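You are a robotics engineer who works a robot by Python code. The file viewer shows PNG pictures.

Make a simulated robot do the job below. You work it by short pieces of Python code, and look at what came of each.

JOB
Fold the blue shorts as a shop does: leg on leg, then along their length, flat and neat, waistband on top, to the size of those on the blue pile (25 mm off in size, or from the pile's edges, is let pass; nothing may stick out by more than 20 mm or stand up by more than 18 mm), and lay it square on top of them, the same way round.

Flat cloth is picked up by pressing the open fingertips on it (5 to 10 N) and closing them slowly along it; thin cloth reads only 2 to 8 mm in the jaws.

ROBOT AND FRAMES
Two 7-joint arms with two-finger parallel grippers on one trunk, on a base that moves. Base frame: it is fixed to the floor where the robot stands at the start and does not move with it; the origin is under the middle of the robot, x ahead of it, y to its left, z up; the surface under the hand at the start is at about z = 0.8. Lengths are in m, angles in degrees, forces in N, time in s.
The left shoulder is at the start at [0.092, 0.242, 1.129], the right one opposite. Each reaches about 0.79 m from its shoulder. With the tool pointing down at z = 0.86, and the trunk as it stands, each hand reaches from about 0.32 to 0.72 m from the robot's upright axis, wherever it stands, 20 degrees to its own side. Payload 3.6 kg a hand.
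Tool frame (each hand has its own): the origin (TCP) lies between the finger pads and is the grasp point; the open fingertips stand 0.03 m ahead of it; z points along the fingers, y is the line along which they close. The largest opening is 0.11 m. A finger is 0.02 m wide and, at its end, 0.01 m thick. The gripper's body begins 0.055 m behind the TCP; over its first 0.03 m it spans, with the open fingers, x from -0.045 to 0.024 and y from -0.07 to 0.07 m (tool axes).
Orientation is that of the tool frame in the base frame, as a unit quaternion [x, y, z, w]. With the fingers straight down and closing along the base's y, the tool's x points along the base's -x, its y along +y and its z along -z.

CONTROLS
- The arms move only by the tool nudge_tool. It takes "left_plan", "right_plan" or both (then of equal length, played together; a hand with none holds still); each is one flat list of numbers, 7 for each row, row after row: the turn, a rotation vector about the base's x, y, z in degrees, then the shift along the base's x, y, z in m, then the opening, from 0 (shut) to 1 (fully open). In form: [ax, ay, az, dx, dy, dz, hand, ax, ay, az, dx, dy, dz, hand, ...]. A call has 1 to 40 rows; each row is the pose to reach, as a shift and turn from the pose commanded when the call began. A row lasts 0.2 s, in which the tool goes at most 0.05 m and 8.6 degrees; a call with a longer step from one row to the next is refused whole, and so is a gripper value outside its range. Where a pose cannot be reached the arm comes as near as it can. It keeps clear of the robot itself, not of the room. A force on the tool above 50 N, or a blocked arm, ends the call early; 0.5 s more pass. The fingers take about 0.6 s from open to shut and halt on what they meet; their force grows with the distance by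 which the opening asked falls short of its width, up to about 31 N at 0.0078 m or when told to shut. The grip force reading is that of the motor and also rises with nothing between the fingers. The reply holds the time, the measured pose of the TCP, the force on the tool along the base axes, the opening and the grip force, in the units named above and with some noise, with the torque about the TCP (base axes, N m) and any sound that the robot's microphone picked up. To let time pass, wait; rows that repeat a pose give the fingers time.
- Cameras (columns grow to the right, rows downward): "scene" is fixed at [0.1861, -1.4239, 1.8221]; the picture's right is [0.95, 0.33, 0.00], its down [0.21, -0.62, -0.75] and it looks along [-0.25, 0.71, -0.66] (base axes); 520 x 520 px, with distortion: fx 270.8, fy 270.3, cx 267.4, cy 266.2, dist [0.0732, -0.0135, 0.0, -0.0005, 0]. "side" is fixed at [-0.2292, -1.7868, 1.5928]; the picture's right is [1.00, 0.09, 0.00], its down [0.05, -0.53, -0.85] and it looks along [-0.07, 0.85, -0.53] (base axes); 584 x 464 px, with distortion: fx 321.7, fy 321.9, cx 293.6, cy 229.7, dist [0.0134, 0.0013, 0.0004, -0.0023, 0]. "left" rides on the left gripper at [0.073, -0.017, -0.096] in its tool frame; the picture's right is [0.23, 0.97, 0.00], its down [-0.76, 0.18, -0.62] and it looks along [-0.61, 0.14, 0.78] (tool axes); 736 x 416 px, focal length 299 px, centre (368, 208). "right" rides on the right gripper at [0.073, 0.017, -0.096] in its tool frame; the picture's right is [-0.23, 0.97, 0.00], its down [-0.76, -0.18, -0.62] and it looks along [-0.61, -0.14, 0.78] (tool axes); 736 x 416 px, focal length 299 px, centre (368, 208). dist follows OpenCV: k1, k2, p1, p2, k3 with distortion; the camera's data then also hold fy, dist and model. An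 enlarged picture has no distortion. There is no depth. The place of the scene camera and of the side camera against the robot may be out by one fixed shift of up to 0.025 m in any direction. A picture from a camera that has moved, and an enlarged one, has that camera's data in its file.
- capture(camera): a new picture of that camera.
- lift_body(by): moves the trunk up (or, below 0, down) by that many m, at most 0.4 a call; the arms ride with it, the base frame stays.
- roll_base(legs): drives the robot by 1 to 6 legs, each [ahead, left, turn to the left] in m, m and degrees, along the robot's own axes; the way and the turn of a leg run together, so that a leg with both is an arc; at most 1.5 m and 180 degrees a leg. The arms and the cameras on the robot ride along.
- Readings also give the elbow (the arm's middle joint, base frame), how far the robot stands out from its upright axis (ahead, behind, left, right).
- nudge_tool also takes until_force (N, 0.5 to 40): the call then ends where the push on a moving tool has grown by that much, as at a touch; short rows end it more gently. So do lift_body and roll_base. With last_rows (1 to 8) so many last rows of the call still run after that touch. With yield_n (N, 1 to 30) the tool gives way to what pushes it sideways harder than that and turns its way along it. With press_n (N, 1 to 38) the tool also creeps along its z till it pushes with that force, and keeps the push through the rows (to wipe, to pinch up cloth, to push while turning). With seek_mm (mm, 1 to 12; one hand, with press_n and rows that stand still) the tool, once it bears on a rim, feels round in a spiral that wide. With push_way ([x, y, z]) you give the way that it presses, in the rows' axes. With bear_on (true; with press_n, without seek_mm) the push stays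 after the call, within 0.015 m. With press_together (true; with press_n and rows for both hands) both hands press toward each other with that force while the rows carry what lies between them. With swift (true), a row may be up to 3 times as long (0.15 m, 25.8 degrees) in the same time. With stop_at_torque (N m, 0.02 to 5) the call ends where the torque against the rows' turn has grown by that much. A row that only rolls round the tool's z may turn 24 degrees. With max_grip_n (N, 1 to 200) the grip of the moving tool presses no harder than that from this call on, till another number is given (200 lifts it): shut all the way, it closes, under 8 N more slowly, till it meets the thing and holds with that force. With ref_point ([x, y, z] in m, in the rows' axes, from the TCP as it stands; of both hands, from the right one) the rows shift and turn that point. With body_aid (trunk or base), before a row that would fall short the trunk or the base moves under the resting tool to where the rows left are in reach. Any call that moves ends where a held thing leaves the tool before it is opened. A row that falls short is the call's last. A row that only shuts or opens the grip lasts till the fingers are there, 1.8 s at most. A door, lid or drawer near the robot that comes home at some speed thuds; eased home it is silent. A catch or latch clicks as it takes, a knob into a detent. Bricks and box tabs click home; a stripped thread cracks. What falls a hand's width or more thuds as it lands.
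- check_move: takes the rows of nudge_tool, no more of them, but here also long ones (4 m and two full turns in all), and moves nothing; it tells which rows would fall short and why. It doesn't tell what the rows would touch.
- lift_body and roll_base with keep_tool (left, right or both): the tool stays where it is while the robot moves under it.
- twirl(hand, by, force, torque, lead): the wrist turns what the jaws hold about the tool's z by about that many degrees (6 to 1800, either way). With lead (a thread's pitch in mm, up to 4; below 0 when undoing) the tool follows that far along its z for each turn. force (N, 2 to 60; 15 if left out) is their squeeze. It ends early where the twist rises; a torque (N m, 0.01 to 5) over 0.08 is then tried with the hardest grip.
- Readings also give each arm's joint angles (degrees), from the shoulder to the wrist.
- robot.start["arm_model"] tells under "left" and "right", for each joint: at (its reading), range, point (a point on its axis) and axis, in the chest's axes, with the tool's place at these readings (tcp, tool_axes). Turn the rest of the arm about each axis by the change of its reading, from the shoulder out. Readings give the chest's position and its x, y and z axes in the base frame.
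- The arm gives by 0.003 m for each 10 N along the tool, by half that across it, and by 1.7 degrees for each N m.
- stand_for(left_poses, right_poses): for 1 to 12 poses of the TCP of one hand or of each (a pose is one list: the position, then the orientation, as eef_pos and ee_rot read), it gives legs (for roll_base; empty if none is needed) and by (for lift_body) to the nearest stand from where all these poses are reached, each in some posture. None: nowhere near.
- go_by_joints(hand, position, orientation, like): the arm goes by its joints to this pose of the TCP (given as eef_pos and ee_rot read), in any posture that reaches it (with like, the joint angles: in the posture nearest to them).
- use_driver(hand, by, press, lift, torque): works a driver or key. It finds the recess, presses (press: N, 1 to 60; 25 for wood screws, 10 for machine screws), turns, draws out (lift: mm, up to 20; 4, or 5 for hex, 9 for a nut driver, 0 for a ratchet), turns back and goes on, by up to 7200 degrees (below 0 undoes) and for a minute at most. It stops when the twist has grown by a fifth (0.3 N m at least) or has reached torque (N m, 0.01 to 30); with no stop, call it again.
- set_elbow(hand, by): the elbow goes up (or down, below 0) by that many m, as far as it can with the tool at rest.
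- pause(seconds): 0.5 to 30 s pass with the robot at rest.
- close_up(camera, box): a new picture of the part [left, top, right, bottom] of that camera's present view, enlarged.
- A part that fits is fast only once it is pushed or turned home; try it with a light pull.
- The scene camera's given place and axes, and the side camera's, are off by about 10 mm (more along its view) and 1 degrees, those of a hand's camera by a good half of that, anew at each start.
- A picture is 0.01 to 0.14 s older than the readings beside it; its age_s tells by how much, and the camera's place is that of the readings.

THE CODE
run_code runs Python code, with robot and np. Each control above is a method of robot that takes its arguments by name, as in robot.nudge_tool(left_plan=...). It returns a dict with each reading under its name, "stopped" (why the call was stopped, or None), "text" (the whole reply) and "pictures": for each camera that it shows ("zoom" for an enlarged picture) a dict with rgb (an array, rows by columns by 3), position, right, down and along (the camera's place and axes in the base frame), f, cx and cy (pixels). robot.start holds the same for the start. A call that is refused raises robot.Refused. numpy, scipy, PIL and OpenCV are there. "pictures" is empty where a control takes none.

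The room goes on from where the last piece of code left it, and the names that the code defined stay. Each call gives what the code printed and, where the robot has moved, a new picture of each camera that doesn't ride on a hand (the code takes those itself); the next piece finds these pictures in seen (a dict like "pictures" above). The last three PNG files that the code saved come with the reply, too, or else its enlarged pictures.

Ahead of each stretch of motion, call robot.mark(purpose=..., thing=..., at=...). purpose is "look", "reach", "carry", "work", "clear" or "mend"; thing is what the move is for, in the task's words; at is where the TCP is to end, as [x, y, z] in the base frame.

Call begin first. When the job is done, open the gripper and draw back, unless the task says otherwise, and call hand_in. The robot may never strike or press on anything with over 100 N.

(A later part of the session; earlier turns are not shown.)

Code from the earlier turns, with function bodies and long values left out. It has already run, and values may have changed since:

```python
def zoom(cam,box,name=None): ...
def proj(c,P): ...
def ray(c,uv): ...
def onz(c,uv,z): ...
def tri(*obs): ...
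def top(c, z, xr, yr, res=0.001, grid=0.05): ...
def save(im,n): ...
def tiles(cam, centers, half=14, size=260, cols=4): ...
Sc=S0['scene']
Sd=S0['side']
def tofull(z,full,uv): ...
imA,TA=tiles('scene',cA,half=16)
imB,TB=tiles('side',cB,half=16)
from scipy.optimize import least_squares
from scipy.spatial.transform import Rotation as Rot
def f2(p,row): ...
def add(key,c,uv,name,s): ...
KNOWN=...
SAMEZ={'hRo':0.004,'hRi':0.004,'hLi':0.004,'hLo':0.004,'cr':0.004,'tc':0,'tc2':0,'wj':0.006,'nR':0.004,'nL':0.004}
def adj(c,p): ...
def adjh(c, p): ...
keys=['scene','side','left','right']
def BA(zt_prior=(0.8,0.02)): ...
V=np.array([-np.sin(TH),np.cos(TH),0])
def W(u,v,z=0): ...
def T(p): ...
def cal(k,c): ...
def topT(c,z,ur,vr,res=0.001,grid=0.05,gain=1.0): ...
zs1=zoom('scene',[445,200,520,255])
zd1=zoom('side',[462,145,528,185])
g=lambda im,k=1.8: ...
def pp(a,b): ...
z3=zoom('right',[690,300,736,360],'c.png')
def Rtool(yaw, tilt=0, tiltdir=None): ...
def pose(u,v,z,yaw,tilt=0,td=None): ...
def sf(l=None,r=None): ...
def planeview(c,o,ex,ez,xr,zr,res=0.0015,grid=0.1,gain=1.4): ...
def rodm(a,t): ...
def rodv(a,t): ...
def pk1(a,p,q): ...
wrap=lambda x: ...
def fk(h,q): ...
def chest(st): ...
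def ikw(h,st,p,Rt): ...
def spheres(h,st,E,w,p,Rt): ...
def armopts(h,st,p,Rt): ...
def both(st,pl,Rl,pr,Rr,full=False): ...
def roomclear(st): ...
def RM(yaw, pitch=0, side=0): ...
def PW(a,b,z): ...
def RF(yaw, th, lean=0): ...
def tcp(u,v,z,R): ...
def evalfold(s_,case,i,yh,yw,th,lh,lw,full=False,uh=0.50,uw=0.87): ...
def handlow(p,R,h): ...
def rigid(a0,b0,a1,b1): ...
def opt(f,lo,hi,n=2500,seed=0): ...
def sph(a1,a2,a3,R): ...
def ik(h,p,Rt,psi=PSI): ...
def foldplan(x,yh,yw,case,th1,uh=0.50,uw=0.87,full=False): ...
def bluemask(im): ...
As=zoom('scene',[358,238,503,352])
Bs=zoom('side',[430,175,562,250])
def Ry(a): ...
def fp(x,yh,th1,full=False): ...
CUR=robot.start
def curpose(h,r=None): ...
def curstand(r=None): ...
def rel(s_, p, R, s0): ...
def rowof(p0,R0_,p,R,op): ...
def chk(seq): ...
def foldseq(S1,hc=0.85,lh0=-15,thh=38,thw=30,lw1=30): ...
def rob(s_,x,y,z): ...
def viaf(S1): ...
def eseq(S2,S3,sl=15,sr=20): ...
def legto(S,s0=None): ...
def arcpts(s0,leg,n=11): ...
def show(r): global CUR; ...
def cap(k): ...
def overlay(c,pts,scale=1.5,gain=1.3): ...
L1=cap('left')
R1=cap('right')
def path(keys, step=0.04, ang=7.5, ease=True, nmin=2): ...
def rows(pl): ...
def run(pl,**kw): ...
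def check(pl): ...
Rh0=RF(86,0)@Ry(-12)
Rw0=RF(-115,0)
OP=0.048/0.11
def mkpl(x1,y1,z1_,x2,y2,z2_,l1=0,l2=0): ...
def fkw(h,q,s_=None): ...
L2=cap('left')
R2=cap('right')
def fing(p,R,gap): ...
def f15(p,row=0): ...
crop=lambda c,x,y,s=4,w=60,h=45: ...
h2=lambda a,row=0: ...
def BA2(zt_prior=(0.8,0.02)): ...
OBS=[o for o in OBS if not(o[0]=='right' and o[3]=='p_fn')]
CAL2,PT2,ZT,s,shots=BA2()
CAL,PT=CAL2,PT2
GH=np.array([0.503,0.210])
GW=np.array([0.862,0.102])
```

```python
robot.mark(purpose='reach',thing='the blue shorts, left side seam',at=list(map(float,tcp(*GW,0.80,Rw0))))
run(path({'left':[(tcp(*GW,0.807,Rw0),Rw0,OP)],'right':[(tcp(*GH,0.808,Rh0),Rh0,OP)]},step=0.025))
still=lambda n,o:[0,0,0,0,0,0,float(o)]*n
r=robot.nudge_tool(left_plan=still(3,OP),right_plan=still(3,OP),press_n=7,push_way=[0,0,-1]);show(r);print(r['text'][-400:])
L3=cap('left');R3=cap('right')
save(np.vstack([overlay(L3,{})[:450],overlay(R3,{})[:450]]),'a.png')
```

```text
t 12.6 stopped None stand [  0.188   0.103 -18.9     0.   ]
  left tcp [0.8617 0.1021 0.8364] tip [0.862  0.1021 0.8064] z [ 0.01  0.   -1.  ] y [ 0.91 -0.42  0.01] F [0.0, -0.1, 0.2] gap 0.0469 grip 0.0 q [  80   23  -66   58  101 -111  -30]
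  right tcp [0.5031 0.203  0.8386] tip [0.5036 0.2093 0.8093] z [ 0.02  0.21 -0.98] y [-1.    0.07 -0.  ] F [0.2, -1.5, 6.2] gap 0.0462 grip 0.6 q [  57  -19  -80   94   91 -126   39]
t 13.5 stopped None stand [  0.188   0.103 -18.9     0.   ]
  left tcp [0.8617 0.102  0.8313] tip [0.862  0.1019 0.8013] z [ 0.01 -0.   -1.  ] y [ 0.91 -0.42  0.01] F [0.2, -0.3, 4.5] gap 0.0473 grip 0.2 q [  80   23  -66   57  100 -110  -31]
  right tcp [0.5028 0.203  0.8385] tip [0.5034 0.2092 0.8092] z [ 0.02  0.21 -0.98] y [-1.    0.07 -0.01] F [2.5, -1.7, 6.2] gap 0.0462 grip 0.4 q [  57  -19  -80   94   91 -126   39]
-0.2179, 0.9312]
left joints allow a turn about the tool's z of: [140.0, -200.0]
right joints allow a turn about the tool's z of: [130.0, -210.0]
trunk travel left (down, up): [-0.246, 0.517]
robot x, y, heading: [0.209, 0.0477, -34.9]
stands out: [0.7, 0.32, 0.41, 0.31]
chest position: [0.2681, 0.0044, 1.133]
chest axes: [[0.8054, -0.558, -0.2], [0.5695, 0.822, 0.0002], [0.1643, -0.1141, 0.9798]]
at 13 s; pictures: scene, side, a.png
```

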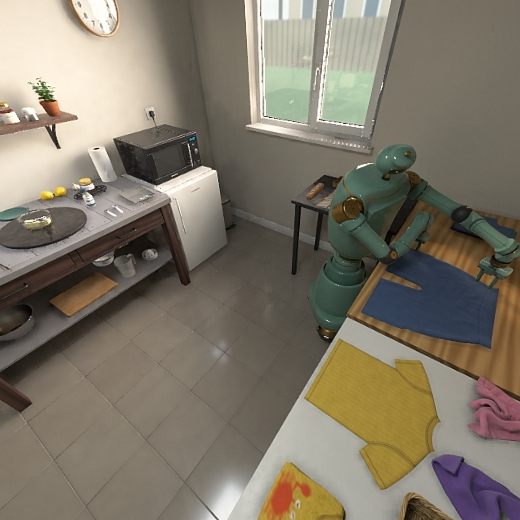

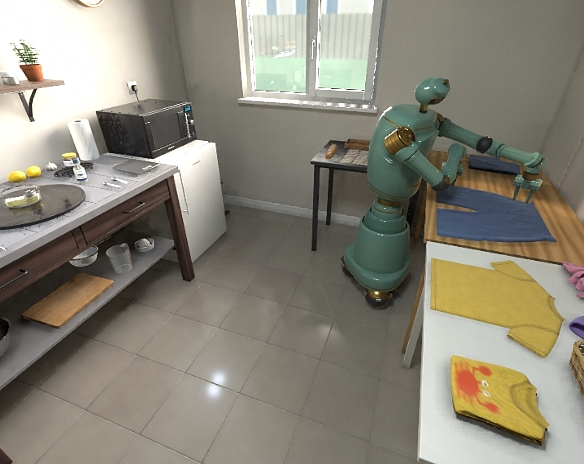

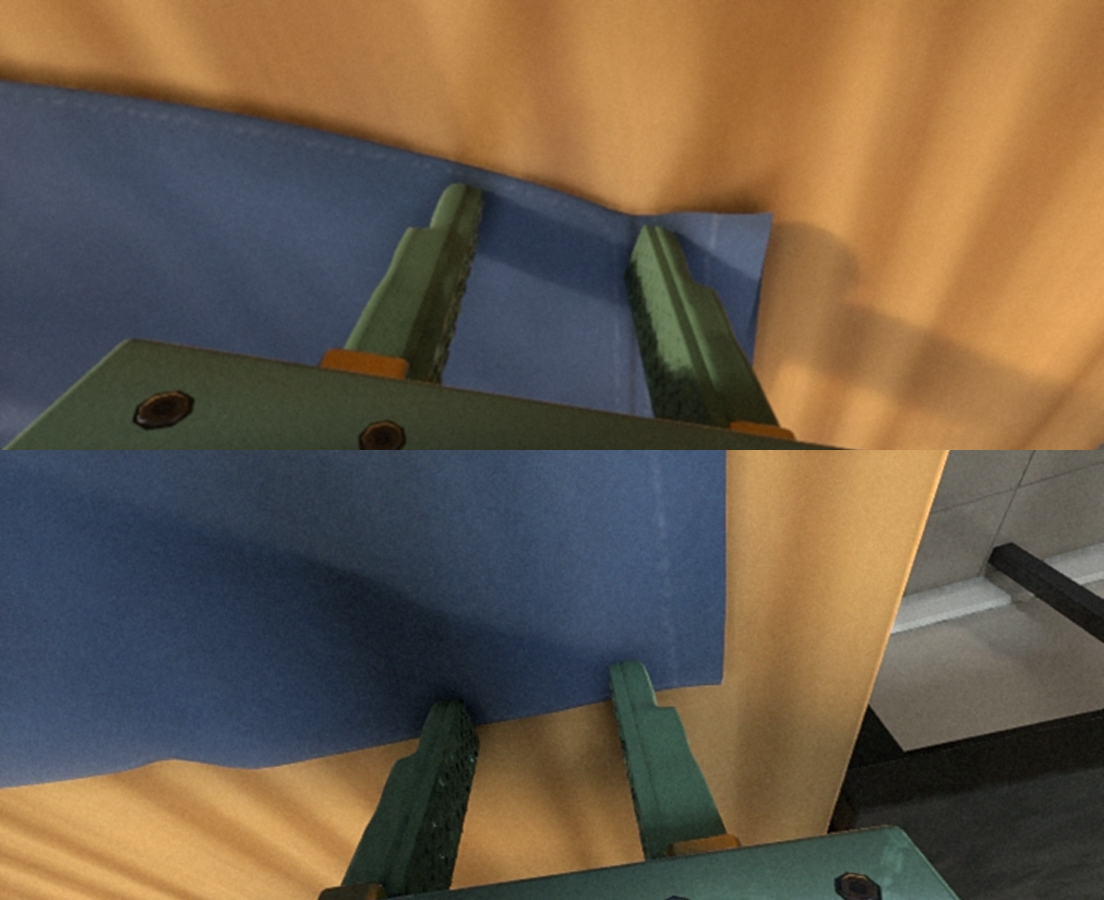

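```python
robot.mark(purpose='reach',thing='the blue shorts, left side seam at the hem',at=list(map(float,curpose('right')[0]-0.007*V)))
d=-0.007*V
r=robot.nudge_tool(right_plan=[0,0,0,0,0,0.007,OP, 0,0,0,float(d[0]),float(d[1]),0.007,OP, 0,0,0,float(d[0]),float(d[1]),0.001,OP]);show(r)
robot.mark(purpose='work',thing='pinch up the blue shorts at the left side seam',at=list(map(float,curpose('left')[0])))
def pinch_rows(h,dirv,op0,n=10,frac=1.0):
    # close; the TCP moves along dirv so that the finger on that side stays where it is
    rws=[0,0,0,0,0,0,op0]*2
    for k in np.linspace(0,1,n+1)[1:]:
        o=op0*(1-k);d=np.asarray(dirv)*min((op0-o)*0.11,op0*0.11-0.008)/2*frac
        rws+=[0,0,0,float(d[0]),float(d[1]),0,float(o)]
    return rws+rws[-7:]*2
dl=-curpose('left')[1][:,1];dr=-curpose('right')[1][:,1];print(T(dl),T(dr))
r=robot.nudge_tool(left_plan=pinch_rows('left',dl,OP),right_plan=pinch_rows('right',dr,OP),press_n=7,push_way=[0,0,-1]);show(r)
OPEN={'left':0.,'right':0.}
L3=cap('left');R3=cap('right')
save(np.vstack([overlay(L3,{})[:450],overlay(R3,{})[:450]]),'a.png')
zl=zoom('side',[425,150,565,255],'b.png')
```

```text
t 14.6 stopped None stand [  0.188   0.103 -18.9     0.   ]
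  left tcp [0.8617 0.102  0.8312] tip [0.862  0.1019 0.8012] z [ 0.01 -0.   -1.  ] y [ 0.91 -0.42  0.01] F [-0.3, -0.7, 5.0] gap 0.0469 grip 0.3 q [  80   23  -66   57  100 -110  -31]
  right tcp [0.5027 0.1962 0.8389] tip [0.503  0.2024 0.8096] z [ 0.01  0.21 -0.98] y [-1.    0.06  0.  ] F [0.3, -0.9, 5.2] gap 0.0462 grip 0.2 q [  57  -18  -80   95   92 -126   39]
[-0.9065  0.4221 -0.0106] [ 0.9979 -0.0649 -0.0036]
t 22.6 stopped None stand [  0.188   0.103 -18.9     0.   ]
  left tcp [0.8437 0.1095 0.8313] tip [0.8441 0.1094 0.8013] z [ 0.01 -0.   -1.  ] y [ 0.91 -0.42  0.01] F [0.1, -0.4, 6.9] gap 0.0073 grip 10.6 q [  78   27  -67   66  102 -111  -26]
  right tcp [0.5217 0.1948 0.8392] tip [0.5222 0.2011 0.8099] z [ 0.02  0.21 -0.98] y [-1.    0.07 -0.  ] F [-0.4, -0.4, 7.4] gap 0.0063 grip 21.2 q [  58  -18  -78   92   91 -124   35]
at 23 s; pictures: scene, side, a.png, b.png
```

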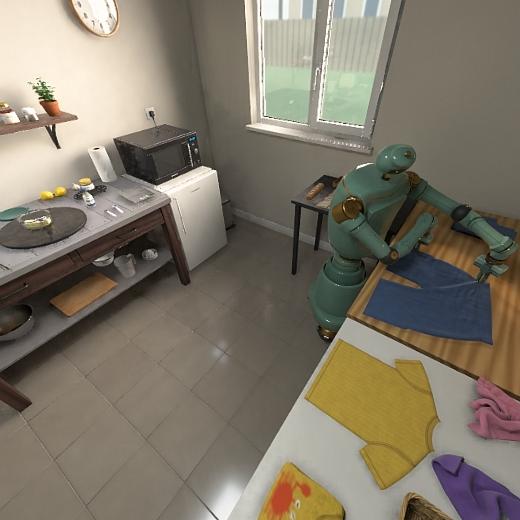

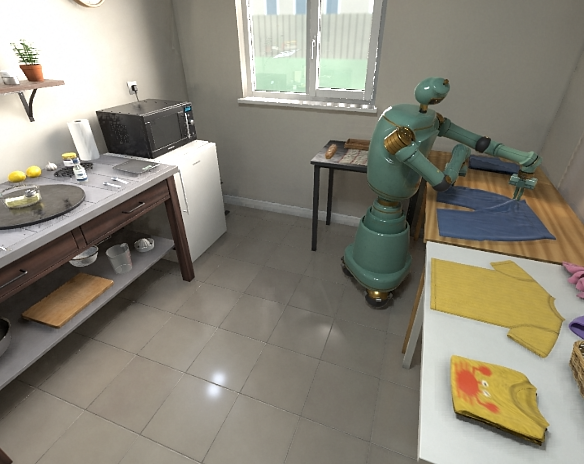

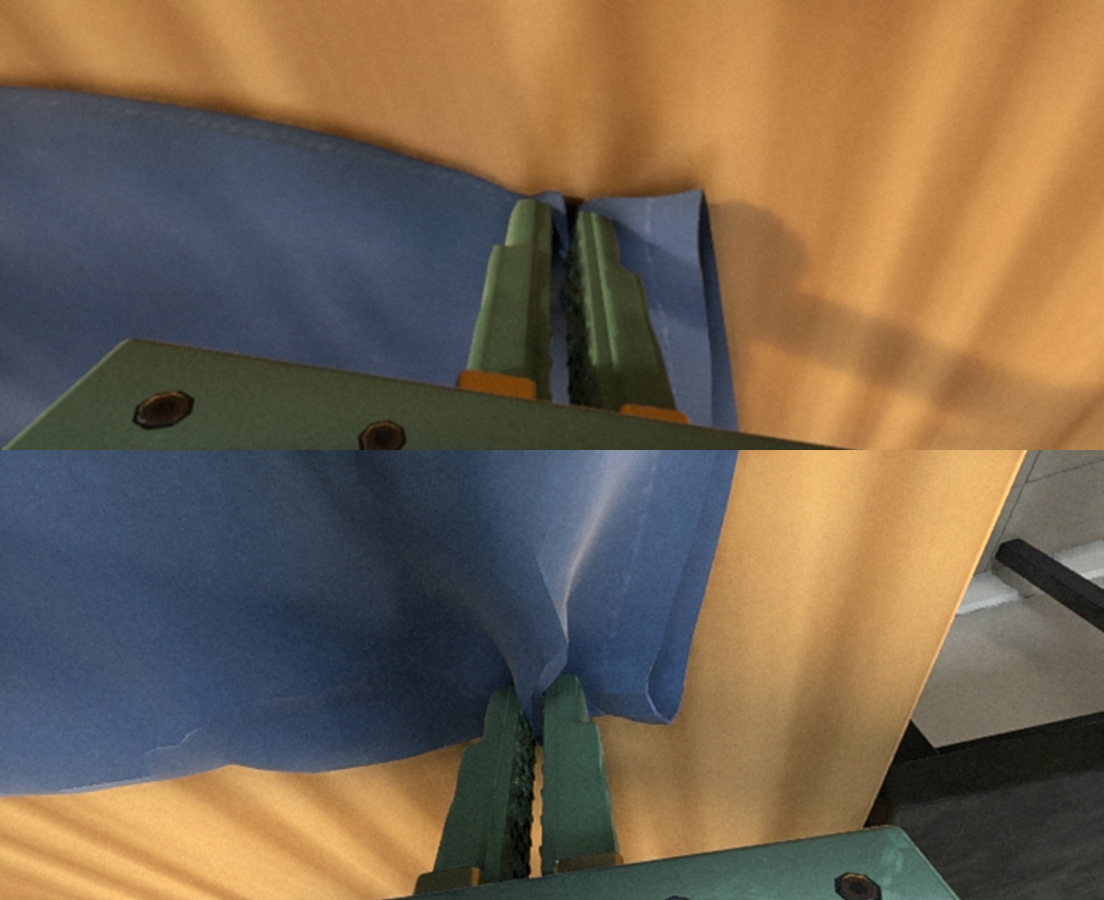

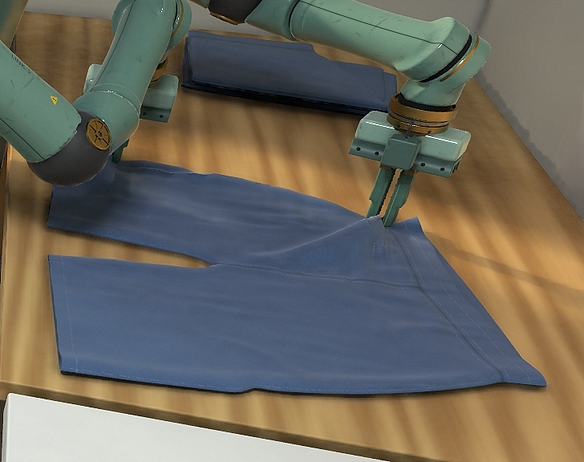

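```python
def tops(z=0.80,ur=(0.38,1.0),vr=(-0.50,0.28),res=0.0008,gain=1.4,n=('a.png','b.png')):
    global As,Bs
    out=[]
    for k,full in(('scene',Sc),('side',Sd)):
        uv=proj(cal(k,full),np.array([W(u,v,z) for u in ur for v in vr]))[0];lo_=np.maximum(uv.min(0)-2,0);hi_=np.minimum(uv.max(0)+2,np.array(full['rgb'].shape[1::-1]))
        c=zoom(k,[int(lo_[0]),int(lo_[1]),int(hi_[0]),int(hi_[1])]);out.append(c)
    As,Bs=out
    for c,k,f_ in zip(out,('scene','side'),n):
        if f_: save(topT(cal(k,c),z,ur,vr,res,gain=gain),f_)
tops()
r=robot.capture(camera='left');print({k:r.get(k) for k in('left_finger_gap','left_gripper_force','right_finger_gap','right_gripper_force')})
save(g(As['rgb'],1.4),'c.png')
```

```text
{'left_finger_gap': None, 'left_gripper_force': None, 'right_finger_gap': None, 'right_gripper_force': None}
at 23 s; pictures: a.png, b.png, c.png
```

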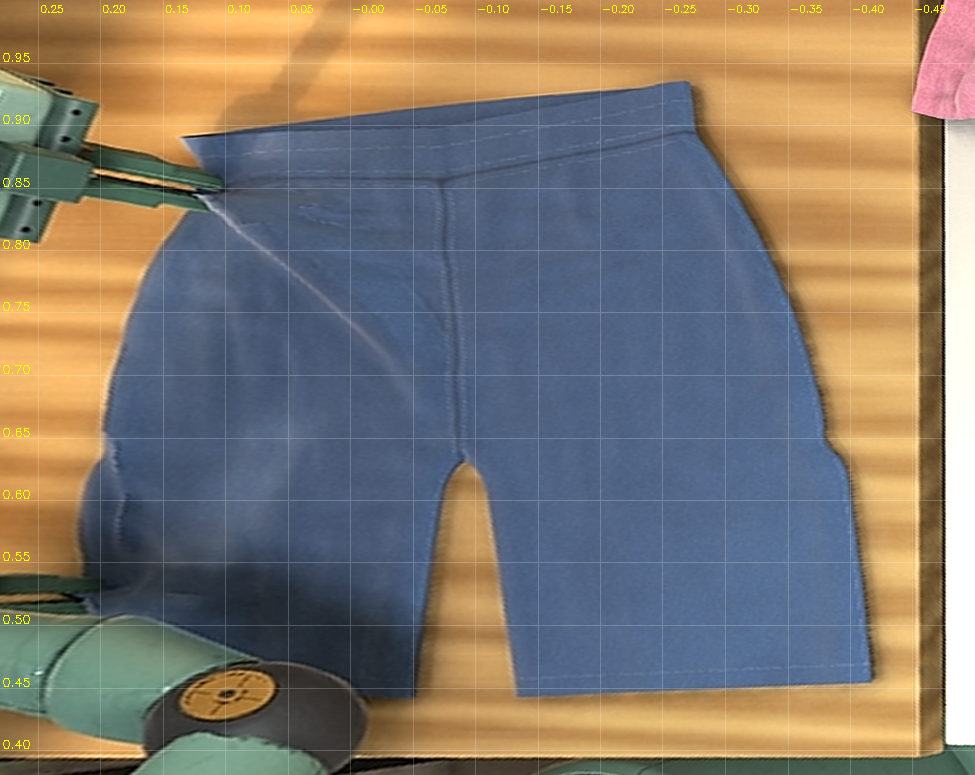

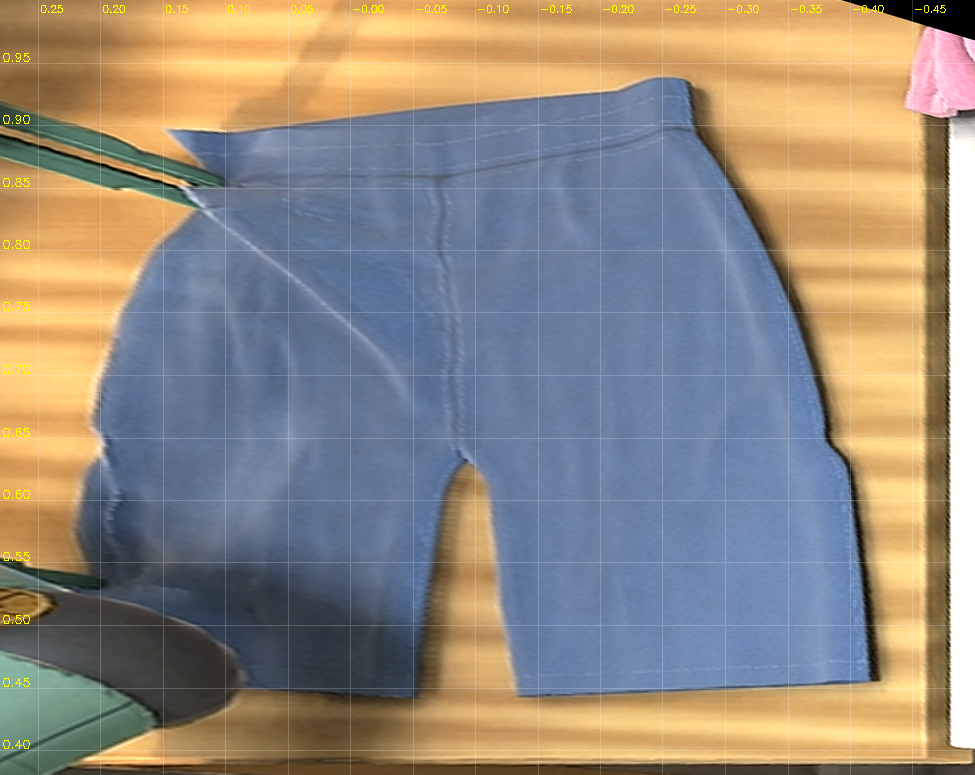

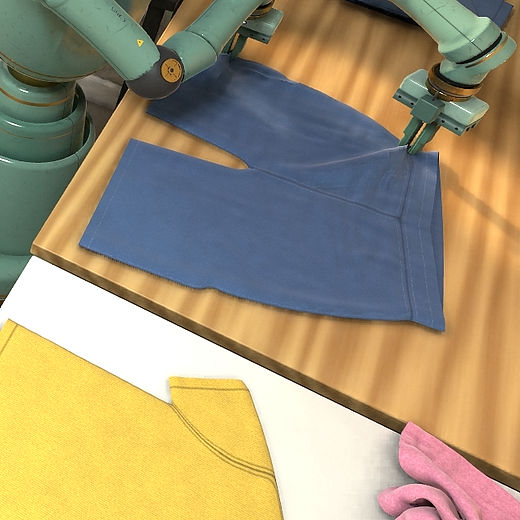

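```python
tipof=lambda h:T(curpose(h)[0]+0.03*curpose(h)[1][:,2])
H0=tipof('right');W0=tipof('left');H1=np.array([0.536,-0.391]);W1=np.array([0.848,-0.288])
def arc(P0,P1,a,b,z0):
    m=(P0[:2]+P1)/2;r_=(P0[:2]-P1)/2;q=m+a*r_;return q[0],q[1],z0+b*np.linalg.norm(r_)
def slerp(Ra,Rb,k): return (Rot.from_rotvec(Rot.from_matrix(Rb@Ra.T).as_rotvec()*k)*Rot.from_matrix(Ra)).as_matrix()
Rhm=RF(82,18,-8);Rwm=RF(-100,8,20)
kl=[];kr=[]
for a_,b_,k in[(0.95,0.2,0.15),(0.78,0.54,0.55),(0.50,0.83,1)]:
    Rw=slerp(curpose('left')[1],Rwm,k);Rh=slerp(curpose('right')[1],Rhm,k)
    kl.append((tcp(*arc(W0,W1,a_,b_,0.802),Rw),Rw,0));kr.append((tcp(*arc(H0,H1,a_,b_,0.808),Rh),Rh,0))
pl=path({'left':kl,'right':kr},step=0.028)
if 'every' in check(pl):
    robot.mark(purpose='work',thing='fold the blue shorts leg on leg',at=list(map(float,kr[-1][0])))
    run(pl)
    L3=cap('left');R3=cap('right')
    save(np.vstack([overlay(L3,{})[:450],overlay(R3,{})[:450]]),'a.png')
    zl=zoom('side',[425,120,565,255],'b.png');zs_=zoom('scene',[350,190,520,360],'c.png')
```

```text
12 rows: every row is in reach
t 25.5 stopped None stand [  0.188   0.104 -18.9     0.   ]
  left tcp [0.8348 0.0074 0.9909] tip [0.8449 0.0114 0.9629] z [ 0.33  0.14 -0.93] y [ 0.93 -0.21  0.3 ] F [-0.3, 0.0, -1.1] gap 0.007 grip 10.3 q [  99   14  -77   69  106 -127   13]
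  right tcp [0.5314 0.0444 1.0794] tip [0.5272 0.0534 1.0511] z [-0.14  0.3  -0.94] y [-0.98  0.09  0.17] F [1.1, -0.3, -1.6] gap 0.0038 grip 31.0 q [  95    4  -59  106  151 -132   51]
at 28 s; pictures: scene, side, a.png, b.png, c.png
```

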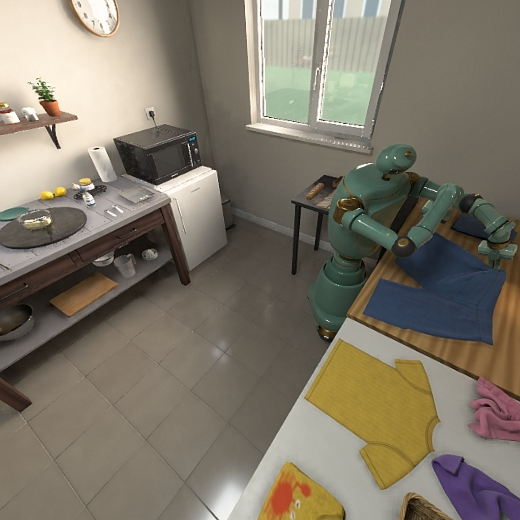

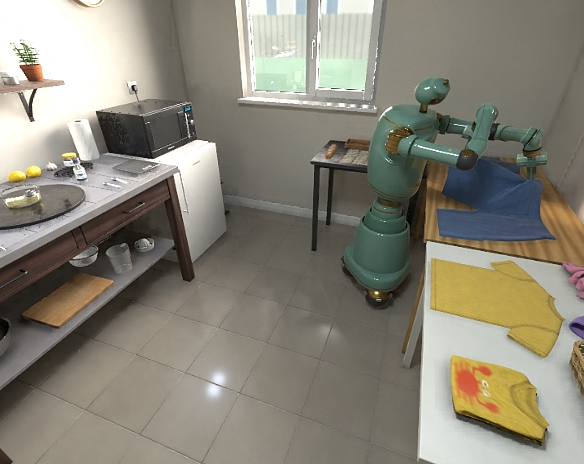

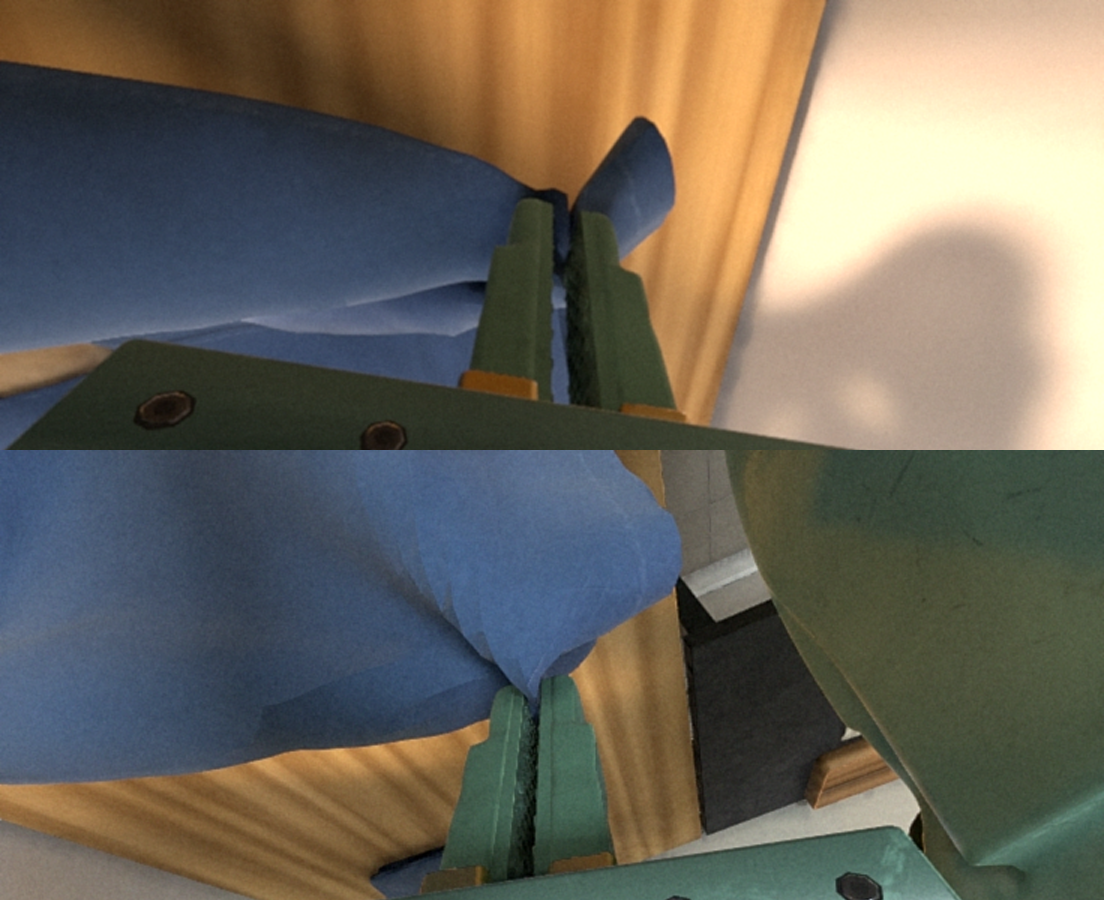

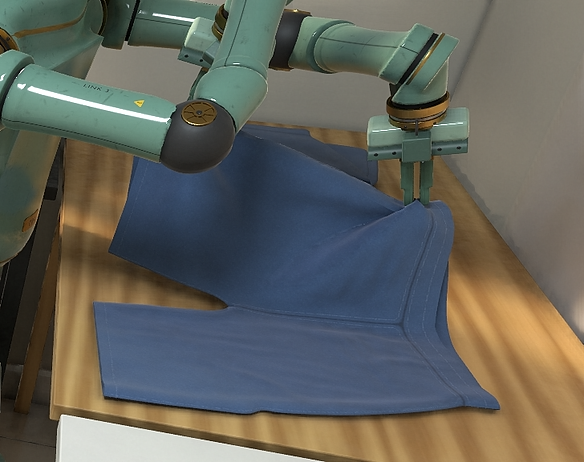

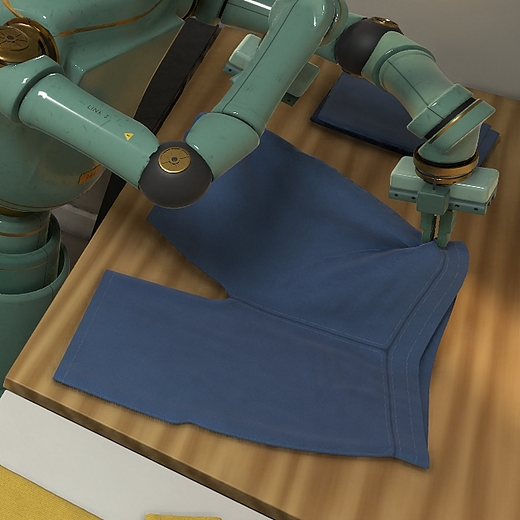

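```python
Hn=tipof('right')[:2];Wn=tipof('left')[:2]
Ht=np.array(arc(H0,H1,-0.5,0,0)[:2]);Wt=np.array(arc(W0,W1,-0.5,0,0)[:2])
an,Rm,t=rigid(Hn,Wn,Ht,Wt);s0=curstand();S2=np.array((*(Rm@s0[:2]+t),s0[2]+np.degrees(an),0));print(S2,Rm@Hn+t,Ht,Rm@Wn+t,Wt)
leg=legto(S2);print(leg,[np.round([*s_[:3],roomclear(s_)],3) for s_ in arcpts(s0,leg,7)])
def downseq(S2,thh=38,thw=30,lw1=22):
    Rh1=RF(96,thh,0);Rw1=RF(-70,thw,lw1)
    return [(S2,tcp(*W1,0.822,Rw1),Rw1,tcp(*H1,0.828,Rh1),Rh1)]
for dv,du,dh in[(0,0,0),(0.03,0,0),(0,-0.015,0),(0,0,-4)]:
    S=S2+[du,dv,dh,0]
    for a_ in[(38,30,22),(40,40,25),(40,40,15)]:
        q=downseq(S,*a_);print(dv,du,dh,a_,np.round(both(*q[0],True)[:4],3),chk(q)[:120])
```

```text
[ 0.1929 -0.2963 -1.5756  0.    ] [ 0.5319 -0.2431] [ 0.5326 -0.243 ] [ 0.8477 -0.1885] [ 0.847  -0.1887]
[0.07645777616566521, -0.3940652926130044, 17.324388452702845] [array([  0.188,   0.104, -18.9  ,   0.017]), array([  0.18 ,   0.037, -16.013,   0.047]), array([  0.176,  -0.03 , -13.125,   0.051]), array([  0.175,  -0.097, -10.238,   0.052]), array([ 0.178, -0.163, -7.35 ,  0.049]), array([ 0.184, -0.23 , -4.463,  0.039]), array([ 0.193, -0.296, -1.576,  0.02 ])]
0 0 0 (38, 30, 22) [0.009 0.009 0.025 0.107] every row is in reach
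0 0 0 (40, 40, 25) [-0.016 -0.016  0.026  0.072] left hand would fall short: row 1 (row 1: joint 2 at its end (1 is at the shoulder); short by 0.006 m and 1.0 degrees; t
0 0 0 (40, 40, 15) [-0.034 -0.034  0.026  0.096] left hand would fall short: row 1 (row 1: joint 2 at its end (1 is at the shoulder); short by 0.04 m and 5.0 degrees; no
0.03 0 0 (38, 30, 22) [-0.016 -0.016  0.025  0.099] left hand would fall short: row 1 (row 1: joint 2 at its end (1 is at the shoulder); short by 0.012 m and 1.0 degrees; n
0.03 0 0 (40, 40, 25) [-0.022 -0.022  0.026  0.073] left hand would fall short: row 1 (row 1: joint 2 at its end (1 is at the shoulder); short by 0.032 m and 4.0 degrees; n
0.03 0 0 (40, 40, 15) [-0.052 -0.052  0.026  0.097] left hand would fall short: row 1 (row 1: joint 2 at its end (1 is at the shoulder); short by 0.062 m and 7.0 degrees; n
0 -0.015 0 (38, 30, 22) [-0.009 -0.009  0.032  0.096] every row is in reach
0 -0.015 0 (40, 40, 25) [-0.015 -0.015  0.033  0.07 ] left hand would fall short: row 1 (row 1: joint 2 at its end (1 is at the shoulder); short by 0.019 m and 3.0 degrees; n
0 -0.015 0 (40, 40, 15) [-0.046 -0.046  0.033  0.094] left hand would fall short: row 1 (row 1: joint 2 at its end (1 is at the shoulder); short by 0.052 m and 7.0 degrees; n
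0 0 -4 (38, 30, 22) [0.026 0.026 0.033 0.115] every row is in reach
0 0 -4 (40, 40, 25) [0.013 0.013 0.034 0.084] every row is in reach
0 0 -4 (40, 40, 15) [-0.017 -0.017  0.034  0.098] left hand would fall short: row 1 (row 1: joint 2 at its end (1 is at the shoulder); short by 0.017 m and 3.0 degrees; t
at 32 s; pictures: scene, side
```

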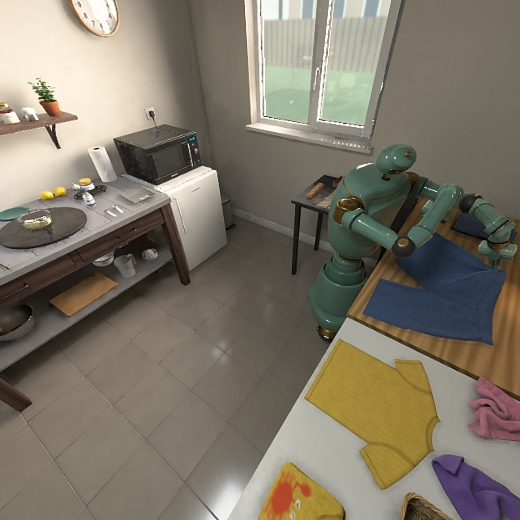

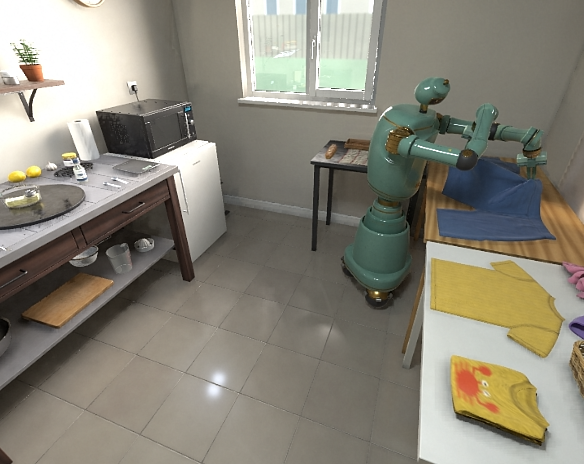

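```python
Ht=np.array([0.533,-0.236]);Wt=np.array([0.848,-0.195])
an,Rm,t=rigid(Hn,Wn,Ht,Wt);S2=np.array((*(Rm@s0[:2]+t),s0[2]+np.degrees(an),0));print(S2,roomclear(S2))
leg=legto(S2)
robot.mark(purpose='work',thing='fold the blue shorts leg on leg',at=list(map(float,W(*Ht,1.079))))
r=robot.roll_base(legs=[leg]);show(r)
def look(sb=[425,120,565,255],cb=[350,190,520,360]):
    global L3,R3,zl,zs_
    L3=cap('left');R3=cap('right')
    save(np.vstack([overlay(L3,{})[:450],overlay(R3,{})[:450]]),'a.png')
    zl=zoom('side',sb);zs_=zoom('scene',cb);save(g(zl['rgb'],1.3),'b.png');save(g(zs_['rgb'],1.4),'c.png')
look()
```

```text
[ 0.1907 -0.2753 -3.9586  0.    ] 0.02768339756527615
t 34.3 stopped None stand [ 0.198 -0.27  -3.5    0.   ]
  left tcp [ 0.8441 -0.1935  0.9908] tip [ 0.8528 -0.187   0.9628] z [ 0.29  0.22 -0.93] y [0.95 0.03 0.3 ] F [-0.3, -0.2, -0.5] gap 0.007 grip 10.7 q [  98   14  -77   69  106 -127   13]
  right tcp [ 0.541  -0.2372  1.0792] tip [ 0.5345 -0.2294  1.051 ] z [-0.22  0.26 -0.94] y [-0.97 -0.17  0.18] F [1.3, 0.2, -1.0] gap 0.0038 grip 30.6 q [  95    4  -59  106  151 -132   51]
at 35 s; pictures: scene, side, a.png, b.png, c.png
```

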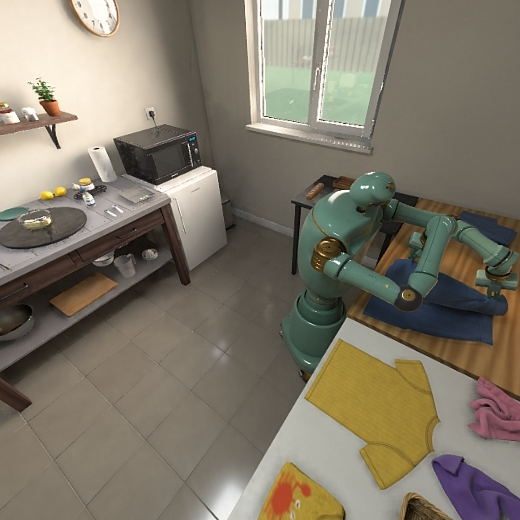

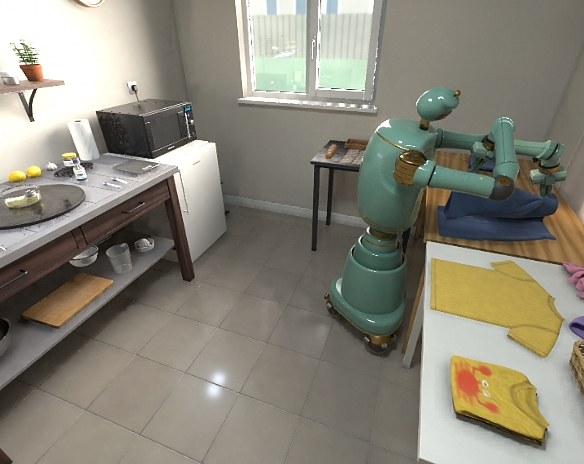

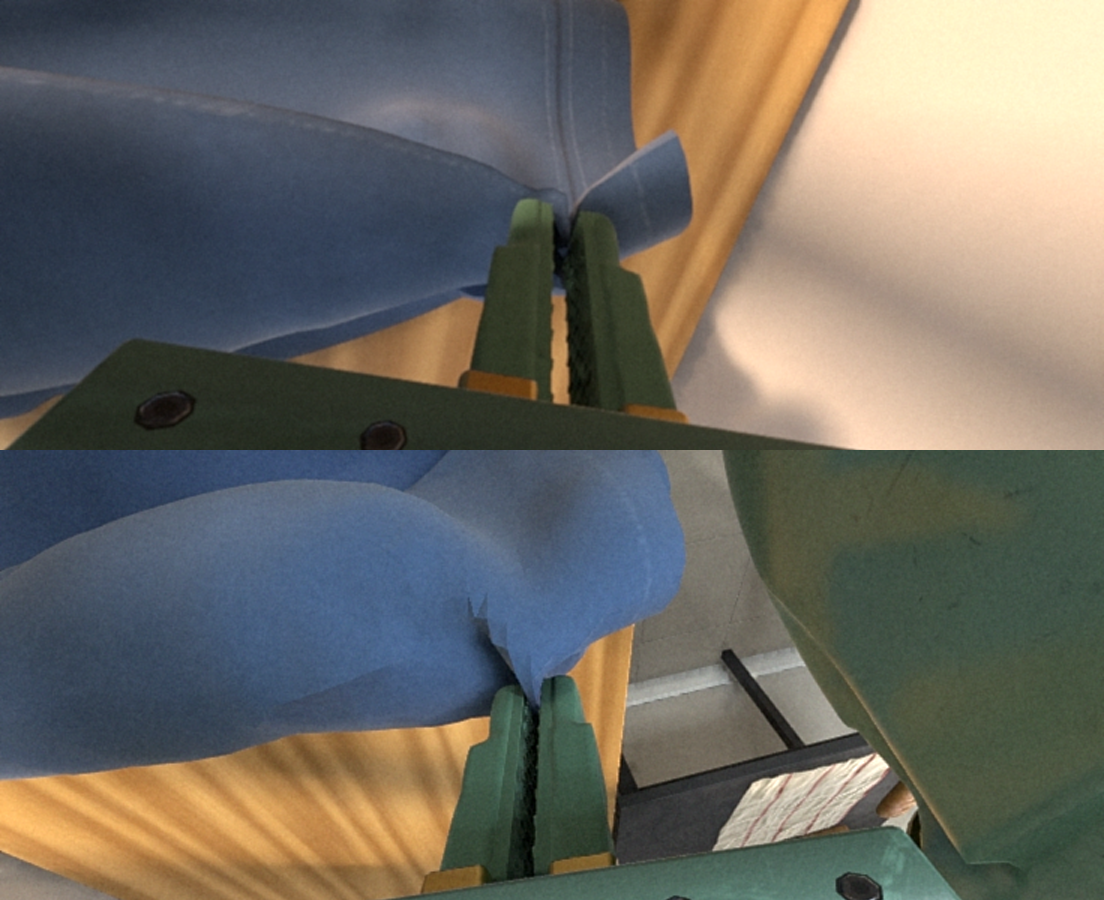

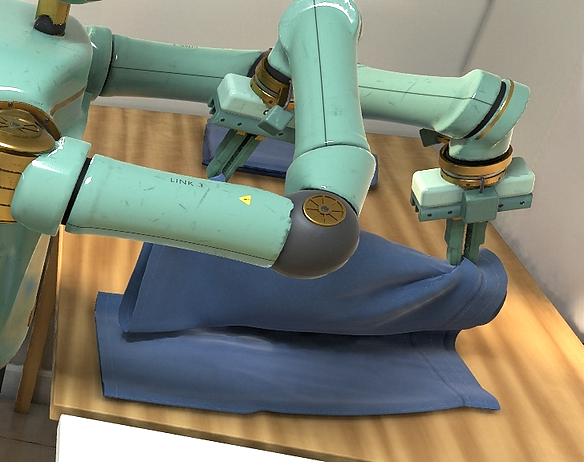

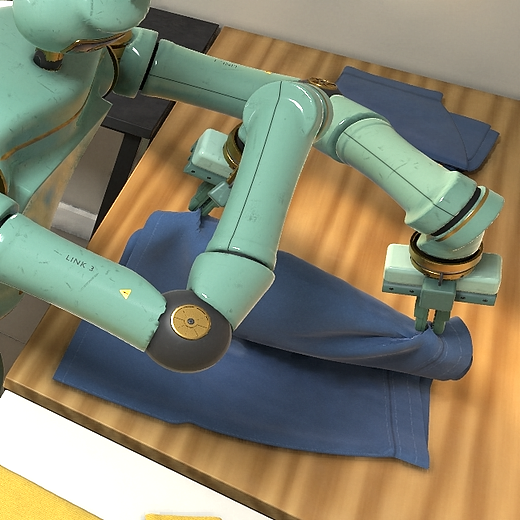

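```python
S2=curstand()
def branch_opts(h,s_,p,R):
    return armopts(h,s_,p,R)[1]
print('left: th, lean, yaw -> margin, e(outward), y')
for zt in(0.87,):
  for th in(30,45,60,75,90):
    for lean in(20,35,50,65):
        for yaw in(-80,):
            R=RF(yaw,th,lean);p=tcp(0.85,-0.25,zt,R)
            print(th,lean,yaw,round(branch_opts('left',S2,p,R),3),'e',T(R[:,0]).round(2),'y',T(R[:,1]).round(2),'low',round(handlow(p,R,'left'),3))
print('right')
for th in(40,55,70,85):
    for lean in(-10,10,25):
        R=RF(94,th,lean);p=tcp(0.535,-0.34,0.89,R)
        print(th,lean,round(branch_opts('right',S2,p,R),3),'e',T(-R[:,0]).round(2),'low',round(handlow(p,R,'right'),3))
```

```text
left: th, lean, yaw -> margin, e(outward), y
30 20 -80 0.029 e [-0.16  0.88  0.44] y [ 0.93 -0.02  0.38] low 0.893
30 35 -80 0.06 e [-0.14  0.9   0.41] y [ 0.81 -0.13  0.58] low 0.872
30 50 -80 0.074 e [-0.11  0.92  0.38] y [ 0.63 -0.23  0.74] low 0.849
30 65 -80 0.081 e [-0.07  0.93  0.36] y [ 0.42 -0.3   0.86] low 0.825
45 20 -80 -0.013 e [-0.16  0.74  0.65] y [ 0.93 -0.12  0.36] low 0.872
45 35 -80 0.038 e [-0.14  0.77  0.63] y [ 0.81 -0.28  0.52] low 0.855
45 50 -80 0.059 e [-0.11  0.79  0.6 ] y [ 0.63 -0.41  0.66] low 0.836
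45 65 -80 0.066 e [-0.07  0.81  0.59] y [ 0.42 -0.51  0.75] low 0.816
60 20 -80 -0.031 e [-0.16  0.54  0.82] y [ 0.93 -0.2   0.32] low 0.851
60 35 -80 0.013 e [-0.14  0.58  0.8 ] y [ 0.81 -0.4   0.43] low 0.838
60 50 -80 0.045 e [-0.11  0.61  0.79] y [ 0.63 -0.57  0.53] low 0.825
60 65 -80 0.046 e [-0.07  0.63  0.77] y [ 0.42 -0.69  0.6 ] low 0.811
75 20 -80 -0.058 e [-0.16  0.31  0.94] y [ 0.93 -0.28  0.25] low 0.831
75 35 -80 -0.021 e [-0.14  0.35  0.93] y [ 0.81 -0.5   0.31] low 0.824
75 50 -80 0.032 e [-0.11  0.38  0.92] y [ 0.63 -0.68  0.36] low 0.817
75 65 -80 0.024 e [-0.07  0.41  0.91] y [ 0.42 -0.82  0.4 ] low 0.81
90 20 -80 -0.081 e [-0.16  0.06  0.98] y [ 0.93 -0.34  0.17] low 0.814
90 35 -80 -0.03 e [-0.14  0.1   0.98] y [ 0.81 -0.56  0.17] low 0.814
90 50 -80 0.0 e [-0.11  0.13  0.98] y [ 0.63 -0.75  0.17] low 0.814
90 65 -80 0.0 e [-0.07  0.16  0.98] y [ 0.42 -0.89  0.17] low 0.814
right
40 -10 0.036 e [-0.07  0.76  0.65] low 0.913
40 10 -0.005 e [-0.07  0.77  0.63] low 0.911
40 25 -0.048 e [-0.06  0.78  0.62] low 0.902
55 -10 0.042 e [-0.07  0.56  0.82] low 0.873
55 10 0.004 e [-0.07  0.58  0.81] low 0.871
55 25 -0.033 e [-0.06  0.6   0.8 ] low 0.865
70 -10 0.055 e [-0.07  0.33  0.94] low 0.834
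70 10 0.019 e [-0.07  0.35  0.93] low 0.833
70 25 -0.003 e [-0.06  0.37  0.93] low 0.829
85 -10 0.039 e [-0.07  0.07  0.99] low 0.799
85 10 0.039 e [-0.07  0.1   0.99] low 0.799
85 25 0.019 e [-0.06  0.12  0.99] low 0.798
at 35 s; pictures: none, as the robot has not moved
```

```python
Rh1=RF(96,70,-6);Rw1=RF(-78,64,45)
Rhc=curpose('right')[1];Rwc=curpose('left')[1]
kl=[(tcp(0.852,-0.222,0.935,slerp(Rwc,Rw1,0.55)),slerp(Rwc,Rw1,0.55),0),(tcp(0.852,-0.243,0.888,Rw1),Rw1,0)]
kr=[(tcp(0.535,-0.295,1.0,slerp(Rhc,Rh1,0.55)),slerp(Rhc,Rh1,0.55),0),(tcp(0.535,-0.348,0.908,Rh1),Rh1,0)]
print(both(S2,*kl[-1][:2],*kr[-1][:2],True),handlow(*kl[-1][:2],'left'),handlow(*kr[-1][:2],'right'))
pl=path({'left':kl,'right':kr},step=0.025,ang=5.5)
if 'every' in check(pl):
    robot.mark(purpose='work',thing='fold the blue shorts leg on leg',at=list(map(float,kr[-1][0])))
    run(pl);look([425,150,565,262],[350,215,520,370])
```

```text
(np.float64(0.02757664314070892), np.float64(0.03757660123881975), np.float64(0.042647951643886975), np.float64(0.02757664314070892), array([  80.,   -8.,  -91.,   58.,   58., -140.,   13.]), array([ 35.,  54., -43., 127., 129., -62., -48.])) 0.843381142371641 0.8522232795205199
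12 rows: every row is in reach
t 37.8 stopped stopped in row 11 (right hand): the arm was blocked (forearm on something outside); the commanded pose is now the measured one stand [ 0.198 -0.27  -3.6    0.001]
  left tcp [ 0.8311 -0.2507  0.928 ] tip [ 0.8501 -0.2326  0.9135] z [ 0.63  0.6  -0.48] y [ 0.77 -0.4   0.5 ] F [0.0, -0.3, -1.2] gap 0.0066 grip 8.6 q [  93   -4 -100   64   83 -136   20]
  right tcp [ 0.5375 -0.3518  0.9642] tip [ 0.5337 -0.3258  0.9496] z [-0.13  0.86 -0.49] y [-0.99 -0.16 -0.02] F [2.0, -0.4, -2.3] gap 0.0038 grip 30.8 q [  28   15  -12  131  131 -127    6]
at 40 s; hardest press of base, trunk or arm so far: 69 N; pictures: scene, side, a.png, b.png, c.png
```

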